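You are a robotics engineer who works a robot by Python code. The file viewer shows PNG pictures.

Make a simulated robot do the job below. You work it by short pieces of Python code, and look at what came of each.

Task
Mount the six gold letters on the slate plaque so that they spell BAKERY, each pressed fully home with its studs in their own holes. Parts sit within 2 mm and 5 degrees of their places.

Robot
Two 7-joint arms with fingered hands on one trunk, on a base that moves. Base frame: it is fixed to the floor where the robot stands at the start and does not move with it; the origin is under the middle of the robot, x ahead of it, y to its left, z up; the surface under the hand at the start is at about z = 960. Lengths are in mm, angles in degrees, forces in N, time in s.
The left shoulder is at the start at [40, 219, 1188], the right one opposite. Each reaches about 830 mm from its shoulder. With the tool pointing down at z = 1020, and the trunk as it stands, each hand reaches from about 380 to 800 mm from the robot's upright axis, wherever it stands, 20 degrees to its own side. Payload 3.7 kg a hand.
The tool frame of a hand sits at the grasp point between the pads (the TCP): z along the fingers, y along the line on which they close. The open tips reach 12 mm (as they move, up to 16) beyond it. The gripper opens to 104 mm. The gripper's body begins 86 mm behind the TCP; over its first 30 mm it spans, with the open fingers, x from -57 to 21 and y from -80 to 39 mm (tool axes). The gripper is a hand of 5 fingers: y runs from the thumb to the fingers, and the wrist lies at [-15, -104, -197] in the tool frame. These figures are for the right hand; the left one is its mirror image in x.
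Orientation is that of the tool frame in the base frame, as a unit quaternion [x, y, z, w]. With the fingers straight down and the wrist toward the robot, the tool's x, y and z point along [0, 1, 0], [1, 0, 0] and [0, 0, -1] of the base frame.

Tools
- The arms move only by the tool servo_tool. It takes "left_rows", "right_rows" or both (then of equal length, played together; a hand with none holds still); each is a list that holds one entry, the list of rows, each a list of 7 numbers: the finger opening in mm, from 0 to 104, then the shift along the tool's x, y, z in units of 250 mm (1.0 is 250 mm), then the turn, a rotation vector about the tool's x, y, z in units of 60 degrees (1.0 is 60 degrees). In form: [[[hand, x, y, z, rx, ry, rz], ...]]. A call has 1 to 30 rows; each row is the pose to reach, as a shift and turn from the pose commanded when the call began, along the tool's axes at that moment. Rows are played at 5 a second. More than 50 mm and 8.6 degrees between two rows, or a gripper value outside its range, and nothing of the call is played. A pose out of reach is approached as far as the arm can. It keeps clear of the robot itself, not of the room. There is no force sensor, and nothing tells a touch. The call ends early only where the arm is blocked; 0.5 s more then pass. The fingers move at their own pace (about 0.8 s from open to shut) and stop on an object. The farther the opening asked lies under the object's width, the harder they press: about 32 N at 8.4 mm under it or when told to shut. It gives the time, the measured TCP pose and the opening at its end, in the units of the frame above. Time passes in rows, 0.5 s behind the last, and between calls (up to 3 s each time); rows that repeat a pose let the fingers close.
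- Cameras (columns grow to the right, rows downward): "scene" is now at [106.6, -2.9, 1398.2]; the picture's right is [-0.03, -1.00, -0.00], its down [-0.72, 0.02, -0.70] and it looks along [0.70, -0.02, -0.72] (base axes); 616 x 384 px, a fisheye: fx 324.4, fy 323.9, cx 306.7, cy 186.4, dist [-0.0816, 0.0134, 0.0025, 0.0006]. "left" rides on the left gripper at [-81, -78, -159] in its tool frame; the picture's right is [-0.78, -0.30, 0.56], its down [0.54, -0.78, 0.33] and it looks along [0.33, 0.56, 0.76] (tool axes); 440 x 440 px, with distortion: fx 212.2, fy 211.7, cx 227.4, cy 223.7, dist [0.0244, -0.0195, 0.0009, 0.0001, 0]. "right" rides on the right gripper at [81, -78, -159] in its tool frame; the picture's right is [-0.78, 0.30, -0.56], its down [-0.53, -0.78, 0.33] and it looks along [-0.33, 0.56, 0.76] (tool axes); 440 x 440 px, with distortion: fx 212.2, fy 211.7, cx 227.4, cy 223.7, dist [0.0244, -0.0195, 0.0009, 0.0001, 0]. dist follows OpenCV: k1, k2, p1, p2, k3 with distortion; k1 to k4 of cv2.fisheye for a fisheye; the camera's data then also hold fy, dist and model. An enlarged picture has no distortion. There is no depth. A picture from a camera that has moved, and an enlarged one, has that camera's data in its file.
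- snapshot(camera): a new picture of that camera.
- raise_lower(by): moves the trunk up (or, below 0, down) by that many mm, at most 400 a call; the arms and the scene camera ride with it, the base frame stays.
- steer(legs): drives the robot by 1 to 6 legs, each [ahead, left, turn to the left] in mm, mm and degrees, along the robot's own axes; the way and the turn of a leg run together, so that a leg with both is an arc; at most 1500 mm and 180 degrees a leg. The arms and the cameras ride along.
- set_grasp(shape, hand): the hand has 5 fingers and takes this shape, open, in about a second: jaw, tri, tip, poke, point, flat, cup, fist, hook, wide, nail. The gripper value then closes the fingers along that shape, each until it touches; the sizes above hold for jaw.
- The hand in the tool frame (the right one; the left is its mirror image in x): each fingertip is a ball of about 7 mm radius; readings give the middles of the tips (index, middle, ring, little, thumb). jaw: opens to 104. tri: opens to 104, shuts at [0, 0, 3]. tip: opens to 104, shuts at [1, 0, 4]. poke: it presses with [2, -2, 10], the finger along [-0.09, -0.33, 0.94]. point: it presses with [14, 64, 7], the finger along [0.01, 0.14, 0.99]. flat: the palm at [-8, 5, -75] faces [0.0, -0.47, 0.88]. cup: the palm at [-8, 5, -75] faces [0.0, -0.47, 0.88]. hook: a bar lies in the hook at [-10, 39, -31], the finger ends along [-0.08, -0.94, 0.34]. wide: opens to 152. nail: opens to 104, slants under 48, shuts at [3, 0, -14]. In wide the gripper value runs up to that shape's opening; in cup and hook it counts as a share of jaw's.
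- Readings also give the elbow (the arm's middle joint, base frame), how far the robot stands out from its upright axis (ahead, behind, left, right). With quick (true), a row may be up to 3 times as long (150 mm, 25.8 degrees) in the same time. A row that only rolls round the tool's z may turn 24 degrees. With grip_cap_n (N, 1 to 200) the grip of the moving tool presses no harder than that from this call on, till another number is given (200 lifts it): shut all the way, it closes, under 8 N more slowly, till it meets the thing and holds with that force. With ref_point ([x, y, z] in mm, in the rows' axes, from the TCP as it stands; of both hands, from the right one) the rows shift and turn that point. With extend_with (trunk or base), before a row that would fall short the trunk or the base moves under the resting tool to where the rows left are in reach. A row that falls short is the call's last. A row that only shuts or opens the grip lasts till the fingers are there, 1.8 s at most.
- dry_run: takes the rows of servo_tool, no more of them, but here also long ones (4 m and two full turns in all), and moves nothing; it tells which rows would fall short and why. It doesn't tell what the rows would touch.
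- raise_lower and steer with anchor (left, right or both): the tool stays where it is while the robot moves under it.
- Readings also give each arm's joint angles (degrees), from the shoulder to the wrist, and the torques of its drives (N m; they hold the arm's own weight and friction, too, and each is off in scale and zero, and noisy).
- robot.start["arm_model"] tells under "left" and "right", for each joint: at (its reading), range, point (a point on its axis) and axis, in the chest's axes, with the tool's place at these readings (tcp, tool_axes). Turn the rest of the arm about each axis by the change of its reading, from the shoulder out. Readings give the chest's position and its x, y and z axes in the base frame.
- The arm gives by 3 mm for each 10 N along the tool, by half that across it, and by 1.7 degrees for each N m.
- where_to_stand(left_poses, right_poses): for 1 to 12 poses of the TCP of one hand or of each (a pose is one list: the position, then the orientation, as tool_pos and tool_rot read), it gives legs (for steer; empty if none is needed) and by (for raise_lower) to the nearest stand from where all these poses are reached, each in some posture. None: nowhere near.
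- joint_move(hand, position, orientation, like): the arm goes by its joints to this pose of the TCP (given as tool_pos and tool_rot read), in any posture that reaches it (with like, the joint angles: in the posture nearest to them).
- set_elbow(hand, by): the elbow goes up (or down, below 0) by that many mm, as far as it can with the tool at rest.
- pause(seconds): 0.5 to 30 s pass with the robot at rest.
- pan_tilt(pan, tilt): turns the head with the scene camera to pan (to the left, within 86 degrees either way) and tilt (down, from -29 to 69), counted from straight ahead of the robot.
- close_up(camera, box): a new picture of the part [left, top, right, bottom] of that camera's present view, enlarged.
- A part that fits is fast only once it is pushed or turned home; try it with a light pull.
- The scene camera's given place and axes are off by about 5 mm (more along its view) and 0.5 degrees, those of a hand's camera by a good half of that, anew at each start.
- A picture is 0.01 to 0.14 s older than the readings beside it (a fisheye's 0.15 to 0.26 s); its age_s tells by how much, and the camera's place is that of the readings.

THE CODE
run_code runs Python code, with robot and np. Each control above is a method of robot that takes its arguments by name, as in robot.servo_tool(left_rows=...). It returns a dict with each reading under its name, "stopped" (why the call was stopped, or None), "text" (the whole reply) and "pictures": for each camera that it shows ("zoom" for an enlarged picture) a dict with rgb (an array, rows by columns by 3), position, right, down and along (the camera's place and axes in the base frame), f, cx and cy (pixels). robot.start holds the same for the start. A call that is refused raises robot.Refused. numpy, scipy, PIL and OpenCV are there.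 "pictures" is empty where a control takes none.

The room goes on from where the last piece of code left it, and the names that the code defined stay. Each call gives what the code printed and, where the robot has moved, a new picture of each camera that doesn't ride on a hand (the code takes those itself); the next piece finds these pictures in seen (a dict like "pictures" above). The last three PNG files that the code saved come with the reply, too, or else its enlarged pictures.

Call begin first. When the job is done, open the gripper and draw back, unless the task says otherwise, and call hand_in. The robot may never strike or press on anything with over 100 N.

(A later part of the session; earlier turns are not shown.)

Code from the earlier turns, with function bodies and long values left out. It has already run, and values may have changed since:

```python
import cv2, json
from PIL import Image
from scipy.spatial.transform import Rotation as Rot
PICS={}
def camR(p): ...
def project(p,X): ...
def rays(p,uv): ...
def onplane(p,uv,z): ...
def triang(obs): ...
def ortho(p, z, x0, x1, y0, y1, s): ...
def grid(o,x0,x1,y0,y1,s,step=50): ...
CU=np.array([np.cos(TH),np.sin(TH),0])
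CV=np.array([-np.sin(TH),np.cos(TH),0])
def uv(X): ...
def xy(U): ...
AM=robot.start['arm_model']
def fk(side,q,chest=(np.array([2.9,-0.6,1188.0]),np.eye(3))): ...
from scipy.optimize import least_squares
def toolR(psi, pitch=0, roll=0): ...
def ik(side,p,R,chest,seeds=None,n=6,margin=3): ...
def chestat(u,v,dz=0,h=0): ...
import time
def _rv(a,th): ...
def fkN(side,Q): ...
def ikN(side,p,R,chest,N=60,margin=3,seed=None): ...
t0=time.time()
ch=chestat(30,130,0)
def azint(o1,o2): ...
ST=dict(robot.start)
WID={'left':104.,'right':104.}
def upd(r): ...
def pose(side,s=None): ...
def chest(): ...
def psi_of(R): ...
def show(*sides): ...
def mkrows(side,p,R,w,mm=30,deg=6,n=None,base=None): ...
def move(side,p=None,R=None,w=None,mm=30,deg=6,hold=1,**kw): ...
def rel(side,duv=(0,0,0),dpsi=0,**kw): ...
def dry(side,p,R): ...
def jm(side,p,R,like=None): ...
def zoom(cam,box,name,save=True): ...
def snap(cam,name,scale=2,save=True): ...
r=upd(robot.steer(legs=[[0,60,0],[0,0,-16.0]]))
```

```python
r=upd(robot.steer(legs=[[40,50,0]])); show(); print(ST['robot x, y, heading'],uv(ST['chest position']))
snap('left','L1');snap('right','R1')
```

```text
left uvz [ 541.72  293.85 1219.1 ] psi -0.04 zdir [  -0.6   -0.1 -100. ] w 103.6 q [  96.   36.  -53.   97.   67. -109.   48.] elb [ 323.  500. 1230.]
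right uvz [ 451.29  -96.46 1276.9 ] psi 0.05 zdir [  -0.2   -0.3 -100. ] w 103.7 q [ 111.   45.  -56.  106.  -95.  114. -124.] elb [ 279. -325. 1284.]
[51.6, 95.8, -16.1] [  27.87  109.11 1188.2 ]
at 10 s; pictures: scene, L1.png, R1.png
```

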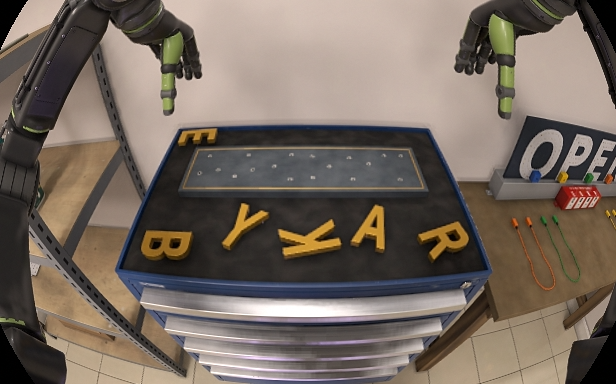

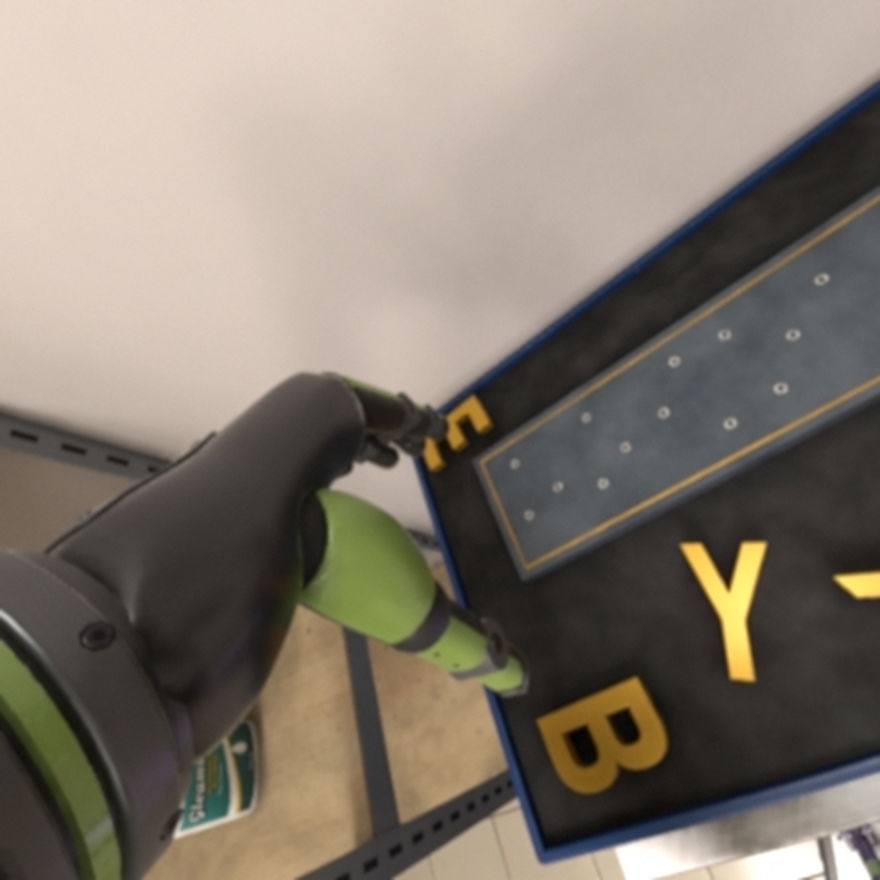

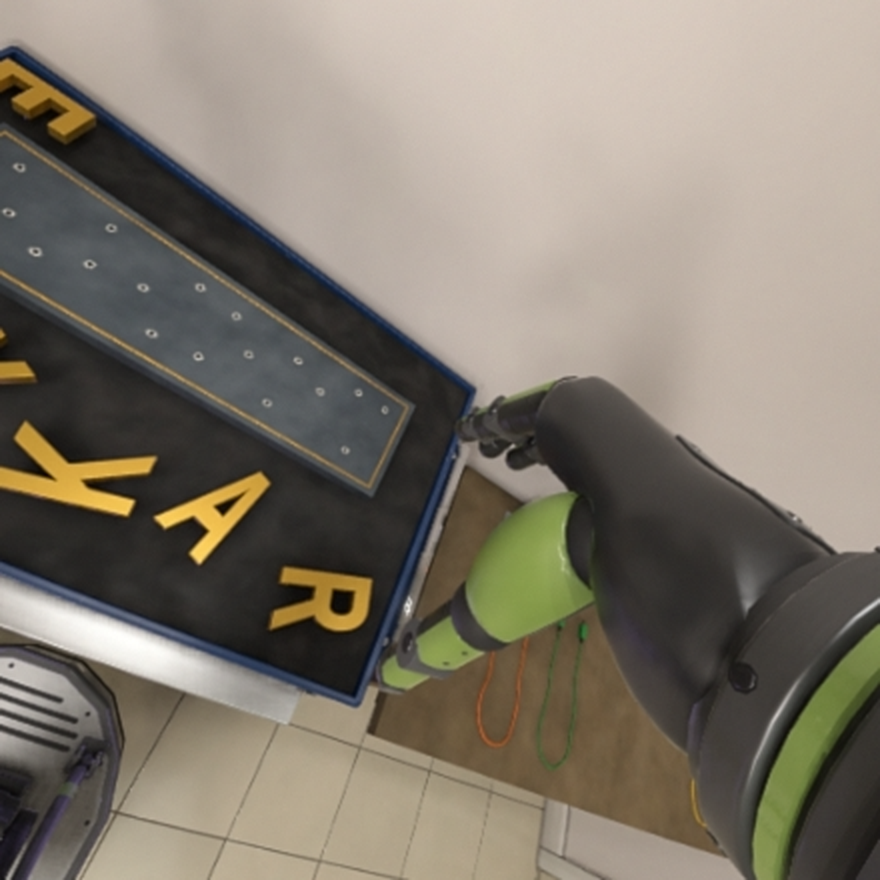

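```python
H0=np.array([(414,306),(373,396),(439,398), (552,347),(491,447),(554,431), (627,435),(698,389),(663,513), (764,417),(803,486),(734,525), (884,460),(937,509),(854,569), (1011,480),(1072,497),(1006,612)],float)
HOLES=np.c_[950-H0[:,1]/1.6,380-H0[:,0]/1.6,np.full(18,985.)]
print(uv(HOLES))
def curcam(cam):
    return snap(cam,'_cur'+cam,save=False)
def boxfor(p,X,pad=10,minw=None):
    q=project(p,X);H,W=p['rgb'].shape[:2]
    lo=np.maximum(q.min(0)-pad,0);hi=np.minimum(q.max(0)+pad,[W,H]);c=(lo+hi)/2
    w=min(max((hi-lo).max(),minw or W/6),H)
    c=np.clip(c,w/2,np.array([W,H])-w/2)
    return [c[0]-w/2,c[1]-w/2,c[0]+w/2,c[1]+w/2]
def zoomat(cam,X,name,pad=10,save=True,p=None,minw=None):
    p=p or curcam(cam); return zoom(cam,boxfor(p,X,pad,minw),name,save)
CAL=[]
def calview(cam,tag):
    p=curcam(cam);H,W=p['rgb'].shape[:2]
    for g,idx in enumerate([range(0,6),range(6,12),range(12,18)]):
        X=HOLES[list(idx)];q=project(p,X);Y=(X-p['position'])@camR(p).T
        ok=(q[:,0]>5)&(q[:,0]<W-5)&(q[:,1]>5)&(q[:,1]<H-5)&(Y[:,2]>0.55*np.linalg.norm(Y,axis=1))
        if ok.sum()>=2:
            n='%s_%d'%(tag,g);z=zoomat(cam,X[ok],n,pad=10,save=False,p=p);z['view']=tag;CAL.append(n)
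for c in ['scene','left','right']: calview(c,c+'0')
def sheet(names,fn,w=440,cols=3):
    ims=[cv2.resize(PICS[n]['rgb'] if isinstance(n,str) else n,(w,w),interpolation=cv2.INTER_CUBIC) for n in names]
    while len(ims)%cols: ims.append(ims[0]*0)
    Image.fromarray(np.vstack([np.hstack(ims[i:i+cols]) for i in range(0,len(ims),cols)])).save(fn)
sheet(CAL,'c.png'); print([(n,PICS[n]['rgb'].shape,PICS[n]['f']) for n in CAL])
```

```text
[[ 696.5   324.48  985.  ]
 [ 635.39  333.71  985.  ]
 [ 645.48  293.7   985.  ]
 [ 695.49  234.51  985.  ]
 [ 624.93  254.05  985.  ]
 [ 645.34  218.92  985.  ]
 [ 655.43  174.36  985.  ]
 [ 695.24  139.56  985.  ]
 [ 614.71  139.36  985.  ]
 [ 689.71   95.09  985.  ]
 [ 654.91   59.83  985.  ]
 [ 619.66   94.63  985.  ]
 [ 684.41   15.6   985.  ]
 [ 664.03  -24.65  985.  ]
 [ 613.76   14.97  985.  ]
 [ 694.14  -64.17  985.  ]
 [ 694.36 -103.74  985.  ]
 [ 613.94  -83.76  985.  ]]
[('scene0_0', (616, 616, 3), 1729.9), ('scene0_1', (616, 616, 3), 1888.7), ('scene0_2', (616, 616, 3), 1769.9), ('left0_0', (440, 440, 3), 1228.8), ('left0_1', (440, 440, 3), 1102.2), ('right0_0', (440, 440, 3), 1181.7), ('right0_1', (440, 440, 3), 1275.2), ('right0_2', (440, 440, 3), 1177.7)]
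at 10 s; pictures: c.png
```

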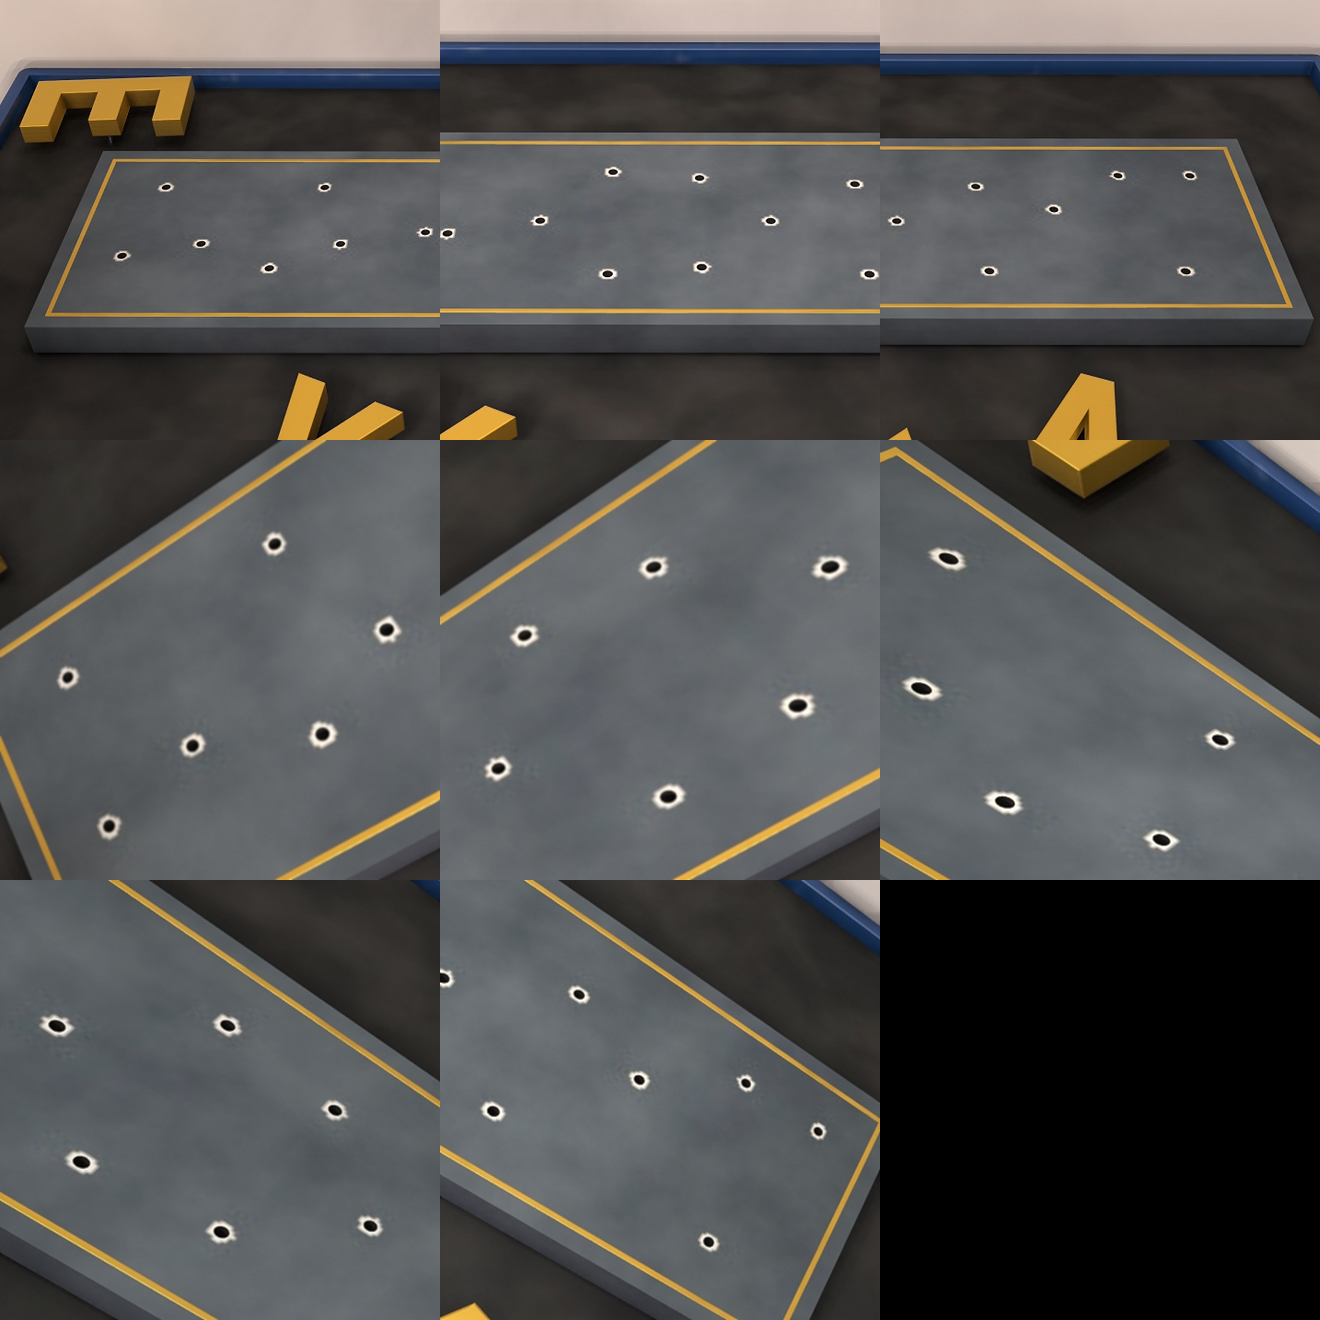

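```python
def patch(p,X,half,s,ax=None):
    n=int(2*half*s)+1;g=(np.arange(n)-(n-1)/2)/s
    cc,rr=np.meshgrid(g,g)
    a,b=ax if ax is not None else (-CU,-CV)
    W=X+rr.reshape(-1,1)*a+cc.reshape(-1,1)*b
    q=project(p,W).astype(np.float32)
    H_,W_=p['rgb'].shape[:2]
    ok=((q[:,0]>=0)&(q[:,0]<=W_-1)&(q[:,1]>=0)&(q[:,1]<=H_-1)).reshape(n,n)
    return cv2.remap(p['rgb'].astype(np.float32),q[:,0].reshape(n,n),q[:,1].reshape(n,n),cv2.INTER_LINEAR),ok,W.reshape(n,n,3)
def findhole(p,X,search=12):
    s=5;im,ok,W=patch(p,X,search+5,s);g=im.min(2)
    k=np.arange(-22,23)/s;r=np.hypot(*np.meshgrid(k,k))
    T=np.where(r<2.0,0,np.where(r<3.9,1,0.4)).astype(np.float32);T=cv2.GaussianBlur(T,(0,0),1.5)
    c=cv2.matchTemplate(g,T,cv2.TM_CCOEFF_NORMED);i,j=np.unravel_index(c.argmax(),c.shape);sc=c.max()
    if sc<0.75 or not ok[i:i+45,j:j+45].all(): return None
    Y=W[i+22,j+22]
    for it in range(3):
        im,ok,W=patch(p,Y,3.2,10);g=im.mean(2);k=np.arange(-32,33)/10;r=np.hypot(*np.meshgrid(k,k))
        lo=g[r<1].mean();hi=np.median(g[(r>2.7)&(r<3.1)]);w=np.clip(((lo+hi)/2-g)/(hi-lo)*2.5+0.5,0,1)*(r<2.9)
        Y=(W*w[...,None]).sum((0,1))/w.sum()
    return project(p,Y)[0],sc,np.sqrt(w.sum()/np.pi)/10
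for n in CAL[:5]:
    p=PICS[n];print(n,[(i,np.round(uv(onplane(p,f[0],985)[0]-HOLES[i])[:2],1).tolist(),round(float(f[1]),2),round(float(f[2]),2)) for i in range(18) for f in [findhole(p,HOLES[i])] if f])
for k,(u,v,z,psi) in enumerate([(560,260,1120,0),(580,200,1100,-35),(600,230,1110,35)]):
    move('left',xy([u,v,z]),toolR(psi),hold=3);show('left');calview('left','left%d'%(k+1))
snap('left','L2')
```

```text
scene0_0 [(0, [-1.5, 0.9], 0.83, 2.36), (1, [-0.4, 1.1], 0.82, 2.4), (2, [-0.5, 1.6], 0.84, 2.38), (3, [-0.3, 1.7], 0.84, 2.38), (4, [0.2, 1.5], 0.82, 2.41), (5, [-0.2, 2.1], 0.82, 2.39), (6, [-0.2, 2.2], 0.84, 2.39)]
scene0_1 [(6, [-0.1, 2.3], 0.83, 2.39), (7, [0.1, 2.6], 0.81, 2.39), (8, [0.7, 2.5], 0.82, 2.41), (9, [0.7, 2.5], 0.81, 2.39), (10, [0.6, 3.1], 0.82, 2.41), (11, [0.8, 2.8], 0.82, 2.39), (12, [1.1, 2.8], 0.84, 2.39)]
scene0_2 [(10, [0.4, 3.1], 0.83, 2.39), (12, [1.0, 2.8], 0.84, 2.4), (13, [1.5, 3.5], 0.82, 2.39), (14, [1.7, 3.3], 0.82, 2.41), (15, [1.4, 3.4], 0.85, 2.36), (16, [1.3, 3.4], 0.85, 2.37), (17, [1.7, 3.2], 0.84, 2.38)]
left0_0 [(0, [-11.3, 1.5], 0.91, 2.12), (1, [-9.4, 1.7], 0.91, 2.16), (2, [-9.4, 2.4], 0.91, 2.15), (3, [-9.5, 2.7], 0.92, 2.14), (4, [-8.2, 2.5], 0.89, 2.19), (5, [-8.6, 3.2], 0.91, 2.18)]
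left0_1 [(6, [-8.5, 3.3], 0.92, 2.14), (7, [-8.4, 3.8], 0.91, 2.15), (8, [-7.0, 3.4], 0.91, 2.19), (9, [-7.5, 3.6], 0.9, 2.17), (10, [-7.0, 4.0], 0.91, 2.21), (11, [-6.6, 3.6], 0.9, 2.21)]
left uvz [ 557.16  257.91 1123.5 ] psi -0.04 zdir [   0.4   -0.1 -100. ] w 103.6 q [ 90.  38. -65. 103.  62. -96.  57.] elb [ 327.  510. 1197.]
left uvz [ 580.8   200.48 1099.3 ] psi -35.09 zdir [  -0.2   -0.1 -100. ] w 103.6 q [ 87.  33. -63.  92.  74. -80.  20.] elb [ 338.  484. 1175.]
left uvz [ 599.43  231.06 1110.7 ] psi 35.28 zdir [  -0.2    0.1 -100. ] w 103.6 q [  98.   22.  -79.   85.   58. -108.   88.] elb [ 360.  429. 1230.]
at 18 s; pictures: scene, L2.png
```

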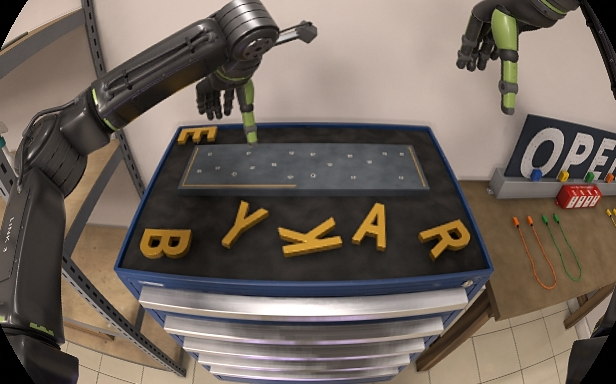

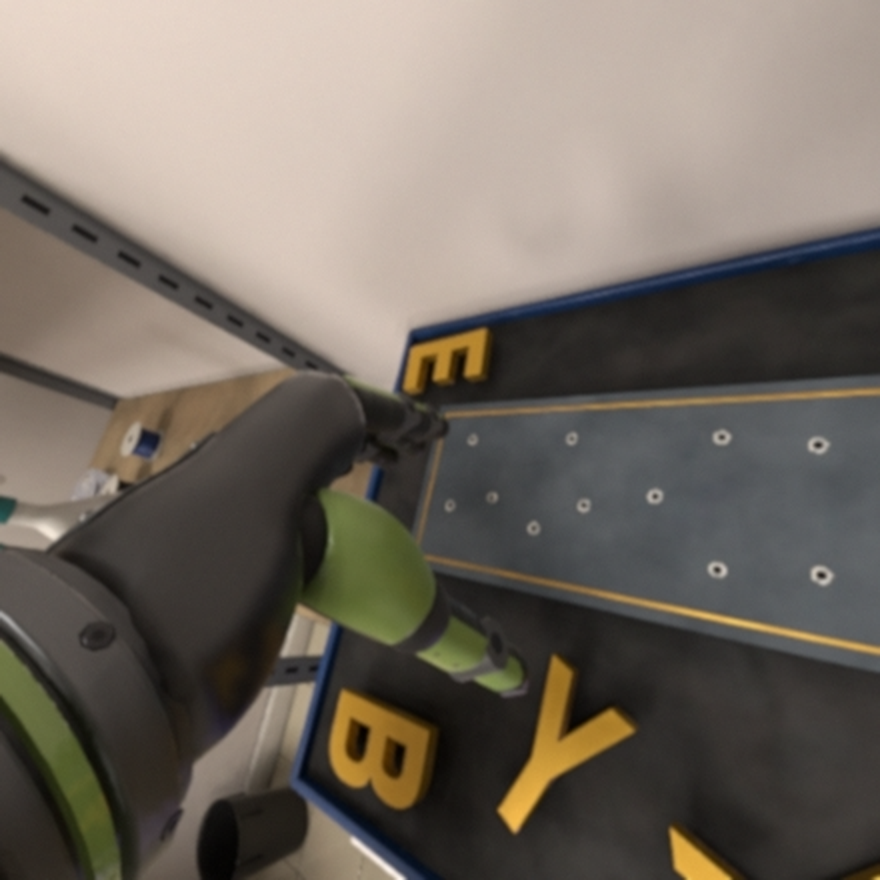

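```python
for k,(u,v,z,psi,pit) in enumerate([(640,280,1060,0,0),(620,180,1060,0,0),(620,220,1070,-65,0),(580,240,1100,-10,-15)]):
    move('left',xy([u,v,z]),toolR(psi,pit),hold=3);show('left');calview('left','left%d'%(k+4))
move('left',xy([520,350,1150]),toolR(0),hold=3);show('left');calview('left','left8')
for k,(u,v,z,psi,pit) in enumerate([(560,-20,1120,0,0),(600,0,1080,-35,0),(630,30,1060,0,0),(600,-20,1090,30,0),(620,-70,1060,5,10)]):
    move('right',xy([u,v,z]),toolR(psi,pit),hold=3);show('right');calview('right','right%d'%(k+1))
snap('right','R2')
```

```text
left uvz [ 640.16  280.09 1061.  ] psi -0.36 zdir [   0.1    0.2 -100. ] w 103.6 q [ 92.  36. -78.  85.  63. -78.  48.] elb [ 330.  498. 1190.]
left uvz [ 620.53  179.26 1056.8 ] psi 0.21 zdir [   0.    0. -100.] w 103.6 q [ 93.  24. -80.  86.  60. -84.  61.] elb [ 361.  439. 1193.]
left uvz [ 620.48  219.59 1072.9 ] psi -64.81 zdir [   0.5    0.4 -100. ] w 103.6 q [ 87.  29. -66.  68.  96. -77. -28.] elb [ 346.  469. 1174.]
left uvz [ 579.44  239.19 1100.2 ] psi -10.18 zdir [-25.3   4.2 -96.6] w 103.6 q [100.  30. -78.  80.  82. -91.  39.] elb [ 343.  469. 1228.]
left uvz [ 519.67  351.2  1149.1 ] psi 0.05 zdir [  -0.8   -0.1 -100. ] w 103.6 q [104.  56. -74. 107.  78. -91.  50.] elb [ 249.  576. 1228.]
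right uvz [ 559.48  -20.72 1122.7 ] psi -0.04 zdir [  -0.1   -0.2 -100. ] w 103.7 q [ 102.   37.  -78.  100. -110.   90. -118.] elb [ 323. -286. 1236.]
right uvz [ 598.73    1.38 1079.7 ] psi -35.05 zdir [  -0.1    0.2 -100. ] w 103.7 q [ 101.   21.  -87.   85. -118.  102.  -87.] elb [ 362. -206. 1233.]
right uvz [ 632.14   30.45 1058.1 ] psi 0.05 zdir [   0.2    0.3 -100. ] w 103.7 q [  97.   24.  -86.   83. -116.   79. -120.] elb [ 358. -225. 1214.]
right uvz [ 599.99  -19.47 1091.  ] psi 29.96 zdir [   0.    0. -100.] w 103.7 q [  97.   38.  -78.   88.  -98.   71. -158.] elb [ 322. -295. 1207.]
right uvz [ 619.7   -71.15 1059.4 ] psi 5.22 zdir [ 17.2   1.8 -98.5] w 103.7 q [  93.   46.  -82.  100. -123.   69. -126.] elb [ 299. -324. 1186.]
at 39 s; pictures: scene, R2.png
```

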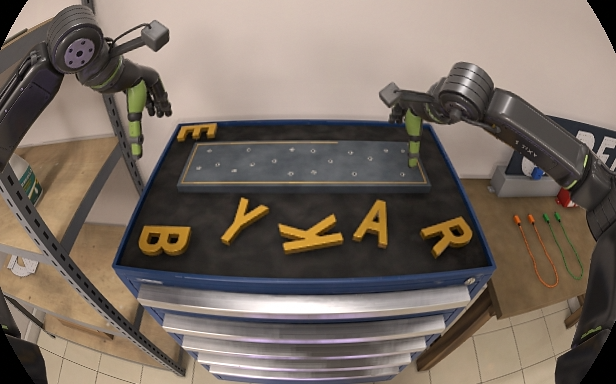

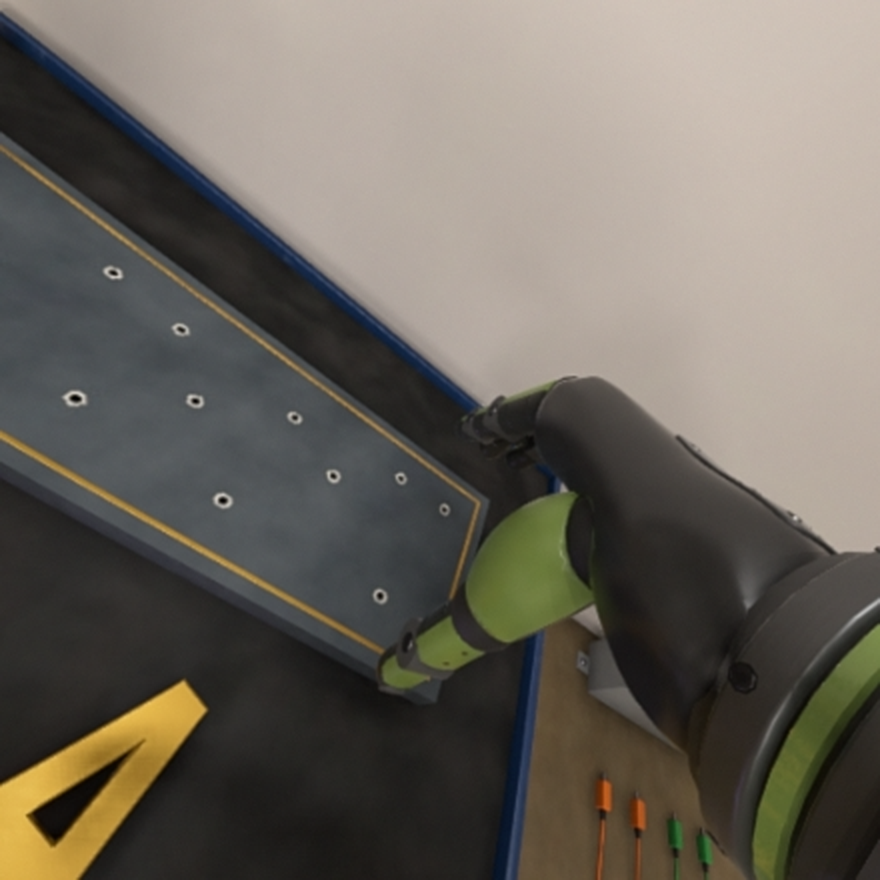

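```python
def corr(p,x):
    q=dict(p);R=camR(p);q['position']=np.array(p['position'])+R.T@x[:3]
    R2=Rot.from_rotvec(np.radians(x[3:6])).as_matrix()@R;q['right'],q['down'],q['along']=R2;return q
OBS=[]
for n in CAL:
    p=PICS[n]
    for i in range(18):
        f=findhole(p,HOLES[i],15)
        if f: OBS.append((n,i,f[0]))
views=sorted({PICS[n]['view'] for n in CAL});print(len(OBS),views)
cams=['left','right','scene']
def unpack(x): return x[:36].reshape(18,2),x[36],x[37:55].reshape(3,6),x[55:].reshape(-1,6)
byp={}
for n,i,q in OBS: byp.setdefault(n,[]).append((i,q))
def resid(x,raw=False):
    Hh,z,C,V=unpack(x);X=np.c_[Hh,np.full(18,z)];out=[]
    for n,l in byp.items():
        p=PICS[n];q=corr(p,C[cams.index(p['cam'])]+V[views.index(p['view'])])
        out.append((project(q,X[[i for i,_ in l]])-np.array([a for _,a in l])).ravel()/0.3)
    out=np.concatenate(out)
    if raw: return out*0.3
    return np.r_[out,(C[:2]/[3,3,3,.3,.3,.3]).ravel(),C[2]/[5,5,5,.5,.5,.5],(V/[.4,.4,.4,.08,.08,.08]).ravel()]
x0=np.r_[HOLES[:,:2].ravel(),985,np.zeros(18+6*len(views))]
sol=least_squares(resid,x0,loss='soft_l1',max_nfev=30)
Hh,zp,C,V=unpack(sol.x);print('rms px',resid(sol.x,True).std(),np.abs(resid(sol.x,True)).max());print(zp);print(C);print(uv(np.c_[Hh,np.zeros(18)]))
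for v,a in zip(views,V):print(v,a)
```

```text
209 ['left0', 'left1', 'left2', 'left3', 'left4', 'left5', 'left6', 'left7', 'left8', 'right0', 'right1', 'right2', 'right3', 'right4', 'right5', 'scene0']
rms px 1.8038314482877644 9.743951358015977
983.6345783743037
[[ 0.18 -0.61 -0.27 -1.05  0.1  -0.26]
 [ 0.36 -0.18 -0.97 -0.64 -0.26 -0.9 ]
 [ 0.02  0.03 -0.15  0.07 -0.13 -0.12]]
[[ 696.19  324.31    0.  ]
 [ 635.48  333.57    0.  ]
 [ 645.48  293.71    0.  ]
 [ 695.35  234.14    0.  ]
 [ 625.21  253.98    0.  ]
 [ 645.23  218.97    0.  ]
 [ 655.13  174.46    0.  ]
 [ 694.89  139.52    0.  ]
 [ 614.92  139.56    0.  ]
 [ 689.6    94.78    0.  ]
 [ 654.69   60.06    0.  ]
 [ 619.84   94.89    0.  ]
 [ 684.32   15.57    0.  ]
 [ 664.21  -24.42    0.  ]
 [ 614.18   15.32    0.  ]
 [ 694.11  -64.04    0.  ]
 [ 694.29 -103.69    0.  ]
 [ 614.16  -83.55    0.  ]]
left0 [ 0.02 -0.03  0.08 -0.03  0.15  0.04]
left1 [ 0.07 -0.05  0.04 -0.09 -0.12  0.04]
left2 [-0.04 -0.01 -0.03  0.31  0.31 -0.25]
left3 [ 0.08 -0.06 -0.24 -0.12 -0.6   0.25]
left4 [ 0.03 -0.16 -0.07 -0.62 -0.1   0.16]
left5 [ 0.14 -0.12 -0.01 -0.34 -0.36  0.11]
left6 [-0.18 -0.01  0.04  0.47  0.6  -0.57]
left7 [ 0.02 -0.1  -0.09 -0.26  0.11 -0.05]
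left8 [ 0.03 -0.06  0.02 -0.11  0.07 -0.03]
right0 [-0.08 -0.02  0.02  0.17  0.18  0.01]
right1 [ 0.08 -0.   -0.18 -0.   -0.05 -0.12]
right2 [ 0.02 -0.12 -0.22 -0.44  0.12 -0.26]
right3 [ 0.19 -0.07 -0.29 -0.22 -0.29 -0.21]
right4 [ 0.08  0.02 -0.15 -0.01 -0.14  0.03]
right5 [ 0.07  0.02 -0.14 -0.01 -0.02 -0.09]
scene0 [ 0.02  0.03 -0.15  0.05 -0.08 -0.08]
at 39 s; pictures: none, as the robot has not moved
```

```python
sol=least_squares(resid,x0,method='lm')
Hh,zp,C,V=unpack(sol.x);rr=resid(sol.x,True);print('rms px',rr.std(),np.abs(rr).max());print(zp);print(C);print(uv(np.c_[Hh,np.zeros(18)]))
for v,a in zip(views,V):print(v,a)
```

```text
rms px 0.06645047197166018 0.26256210980210426
979.4075561207106
[[ 3.2  -0.9  -1.59 -0.    0.31  0.03]
 [ 0.11 -2.43 -4.4  -0.14  0.03 -0.04]
 [ 3.58  1.55 -7.23  0.48  0.23  0.31]]
[[ 689.16  327.12    0.  ]
 [ 629.03  336.53    0.  ]
 [ 639.42  296.61    0.  ]
 [ 690.06  237.09    0.  ]
 [ 619.81  256.4     0.  ]
 [ 640.17  221.59    0.  ]
 [ 650.62  176.69    0.  ]
 [ 691.    142.06    0.  ]
 [ 610.95  141.27    0.  ]
 [ 686.45   96.98    0.  ]
 [ 651.78   61.62    0.  ]
 [ 616.4    96.3     0.  ]
 [ 682.25   16.87    0.  ]
 [ 662.62  -23.39    0.  ]
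 [ 612.18   16.17    0.  ]
 [ 693.06  -63.13    0.  ]
 [ 693.46 -103.17    0.  ]
 [ 613.17  -83.95    0.  ]]
left0 [ 0.07 -0.17  1.32  0.04  0.1   0.06]
left1 [ 0.57  0.26  0.75  0.05 -0.05  0.  ]
left2 [-0.02  0.39 -0.49  0.07 -0.03  0.03]
left3 [-0.68 -0.05 -0.07 -0.01  0.05  0.01]
left4 [-0.41 -0.31 -0.38 -0.06  0.06 -0.08]
left5 [ 1.05 -0.46  0.35 -0.02 -0.07  0.04]
left6 [-0.03  0.11  0.18 -0.   -0.01 -0.04]
left7 [ 0.13 -0.43 -0.66 -0.07 -0.01  0.07]
left8 [-0.6   0.63 -1.02  0.01 -0.02 -0.1 ]
right0 [-0.1  -0.37  0.14 -0.   -0.02 -0.01]
right1 [-0.38  0.1   0.88  0.05 -0.03  0.02]
right2 [ 0.41 -0.45 -0.71 -0.11 -0.02  0.04]
right3 [ 0.38  0.17 -0.08 -0.04 -0.    0.03]
right4 [-0.18  0.09 -0.01 -0.02  0.08 -0.03]
right5 [-0.13  0.42 -0.3   0.12 -0.01 -0.07]
scene0 [ 0.02  0.01 -0.05  0.01  0.01  0.01]
at 39 s; pictures: none, as the robot has not moved
```

```python
CC=dict(zip(cams,C.copy())); ZP=float(zp); HOLES=np.c_[Hh,np.full(18,ZP)]
def fix(p):
    if isinstance(p,str): p=PICS[p]
    return corr(p,CC[p['cam']])
TH=np.radians(-15.33); CU=np.array([np.cos(TH),np.sin(TH),0]); CV=np.array([-np.sin(TH),np.cos(TH),0]); RC=np.c_[CU,CV,[0,0,1]]
print(uv(HOLES)[:,:2]-uv(HOLES)[17,:2])
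def zoomat(cam,X,name,pad=5,save=True,p=None,minw=None):
    p=p or fix(curcam(cam)); return zoom(cam,boxfor(p,X,pad,minw),name,save)
LC={k:np.array(v+[983.]) for k,v in dict(B=[525,220],Y=[535,70],K=[475,-30],A=[465,-140],R=[395,-257],E=[860,152]).items()}
def around(c,r): return np.array([c+[r*np.cos(a),r*np.sin(a),0] for a in np.linspace(0,6.28,12)])
def campose(side,c,psi,pitch=0,roll=0):
    R=toolR(psi,pitch,roll);off=np.array([-81 if side=='left' else 81,-78,-159.]);return np.asarray(c)-R@off,R
for k in LC: print(k,uv(LC[k]))
def orthoc(p,c,half=65,s=7):
    im,ok,W=patch(p,np.asarray(c,float),half,s);return np.clip(im*ok[...,None],0,255).astype(np.uint8)
def topview(side,k,psi,du=-25,dv=0,z=1230):
    p,R=campose(side,LC[k]*[1,1,0]+xy([du,dv,z]),psi);move(side,p,R,hold=3);show(side)
    zoomat(side,around(LC[k],62),'T'+k,save=False)
topview('right','A',0,-25,30);topview('right','K',0,-25,30)
sheet(['TA','TK',orthoc(fix('TA'),LC['A']),orthoc(fix('TK'),LC['K'])],'c.png',640,2)
```

```text
[[ 80.07 410.29]
 [ 20.04 420.3 ]
 [ 30.03 380.29]
 [ 80.07 320.26]
 [ 10.03 340.27]
 [ 30.04 305.26]
 [ 40.04 260.25]
 [ 80.07 225.23]
 [  0.01 225.23]
 [ 75.07 180.2 ]
 [ 40.05 145.18]
 [  5.02 180.2 ]
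 [ 70.07 100.13]
 [ 50.05  60.07]
 [  0.   100.13]
 [ 80.09  20.03]
 [ 80.09 -20.01]
 [  0.     0.  ]]
B [448.16 350.97 983.  ]
Y [497.46 208.95 983.  ]
K [466.03  96.65 983.  ]
A [485.47 -12.08 983.  ]
R [ 448.89 -143.43  983.  ]
E [789.21 373.96 983.  ]
right uvz [ 538.27  -63.24 1071.2 ] psi 0.06 zdir [   0.4   -0.5 -100. ] w 103.7 q [  97.   46.  -81.  110. -114.   85. -117.] elb [ 294. -327. 1209.]
right uvz [ 520.84   46.87 1071.8 ] psi -0.36 zdir [   0.    0. -100.] w 103.7 q [  98.   29.  -82.  108. -116.   92. -103.] elb [ 344. -248. 1222.]
at 42 s; pictures: scene, c.png
```

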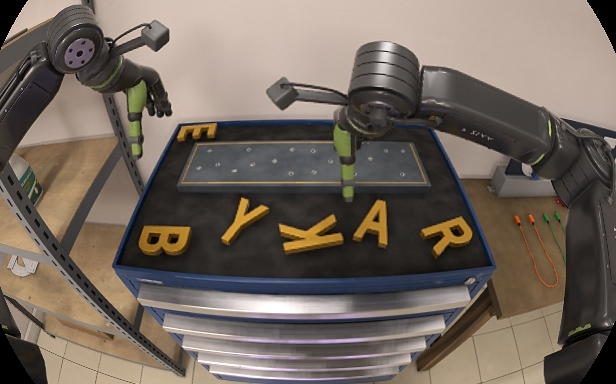

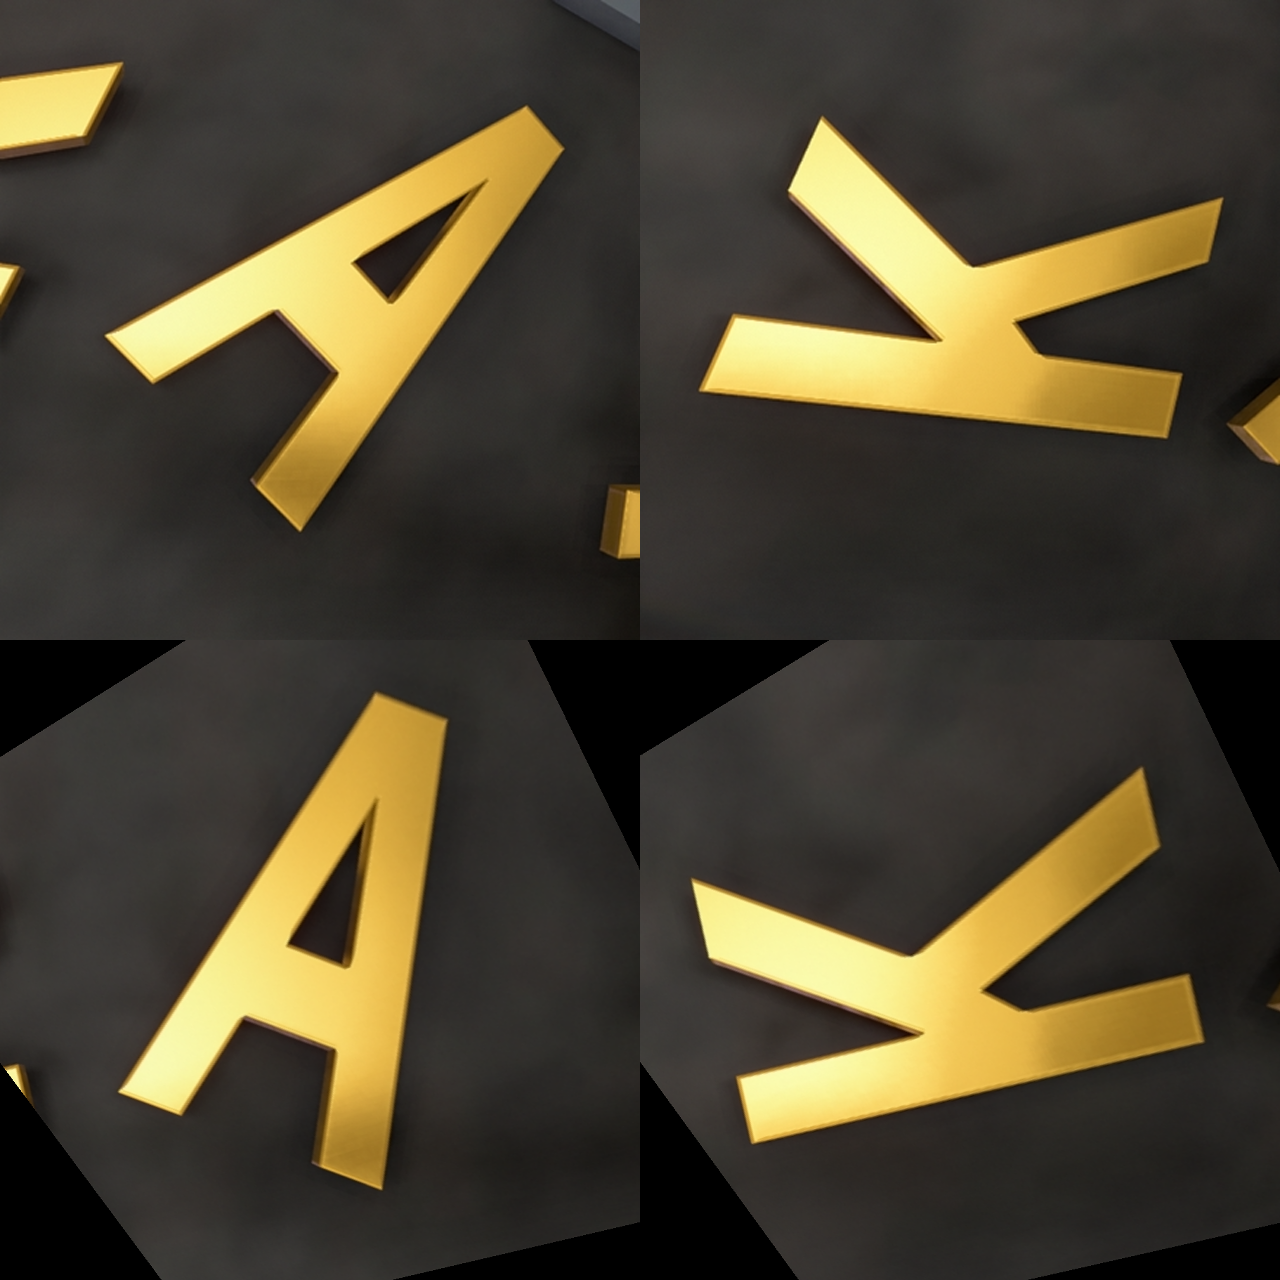

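```python
topview('right','R',0,-25,30)
move('right',xy([500,-150,1150]),toolR(0))
topview('left','Y',0,-25,-25)
p,R=campose('left',LC['B']*[1,1,0]+xy([-20,-70,1230]),15);move('left',p,R,hold=3);show('left');zoomat('left',around(LC['B'],62),'TB',save=False)
move('left',xy([660,330,1120]),toolR(0),hold=3);show('left');zoomat('left',around(LC['E'],70),'TE',save=False)
move('left',xy([560,330,1180]),toolR(0),hold=3);show('left')
p=fix(curcam('scene'))
for k in LC: zoomat('scene',around(LC[k],55),'S'+k,pad=2,p=p,save=False)
sheet([orthoc(fix('T'+k),LC[k]) for k in 'RYBE'],'c.png',640,2)
sheet(['S'+k for k in 'BAKERY'],'d.png',616,2)
```

```text
right uvz [ 500.69 -196.21 1069.1 ] psi 0.22 zdir [  -0.1    0.6 -100. ] w 103.7 q [  94.   70.  -76.  116. -107.   79. -134.] elb [ 188. -404. 1187.]
left uvz [ 549.37  265.07 1070.4 ] psi -0.20 zdir [   0.6    0.1 -100. ] w 103.6 q [ 95.  45. -79. 109.  64. -86.  63.] elb [ 305.  534. 1204.]
left uvz [ 483.98  380.28 1071.5 ] psi 15.09 zdir [  -0.7   -0.  -100. ] w 103.6 q [ 95.  65. -77. 123.  66. -92.  70.] elb [ 219.  605. 1196.]
left uvz [ 659.7  328.6 1120.3] psi 0.06 zdir [   0.4   -0.1 -100. ] w 103.6 q [ 99.  39. -78.  77.  69. -79.  38.] elb [ 325.  507. 1224.]
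left uvz [ 560.84  330.64 1180.8 ] psi 0.06 zdir [   0.4   -0.1 -100. ] w 103.6 q [106.  48. -74.  97.  76. -92.  47.] elb [ 283.  547. 1247.]
at 53 s; pictures: scene, c.png, d.png
```

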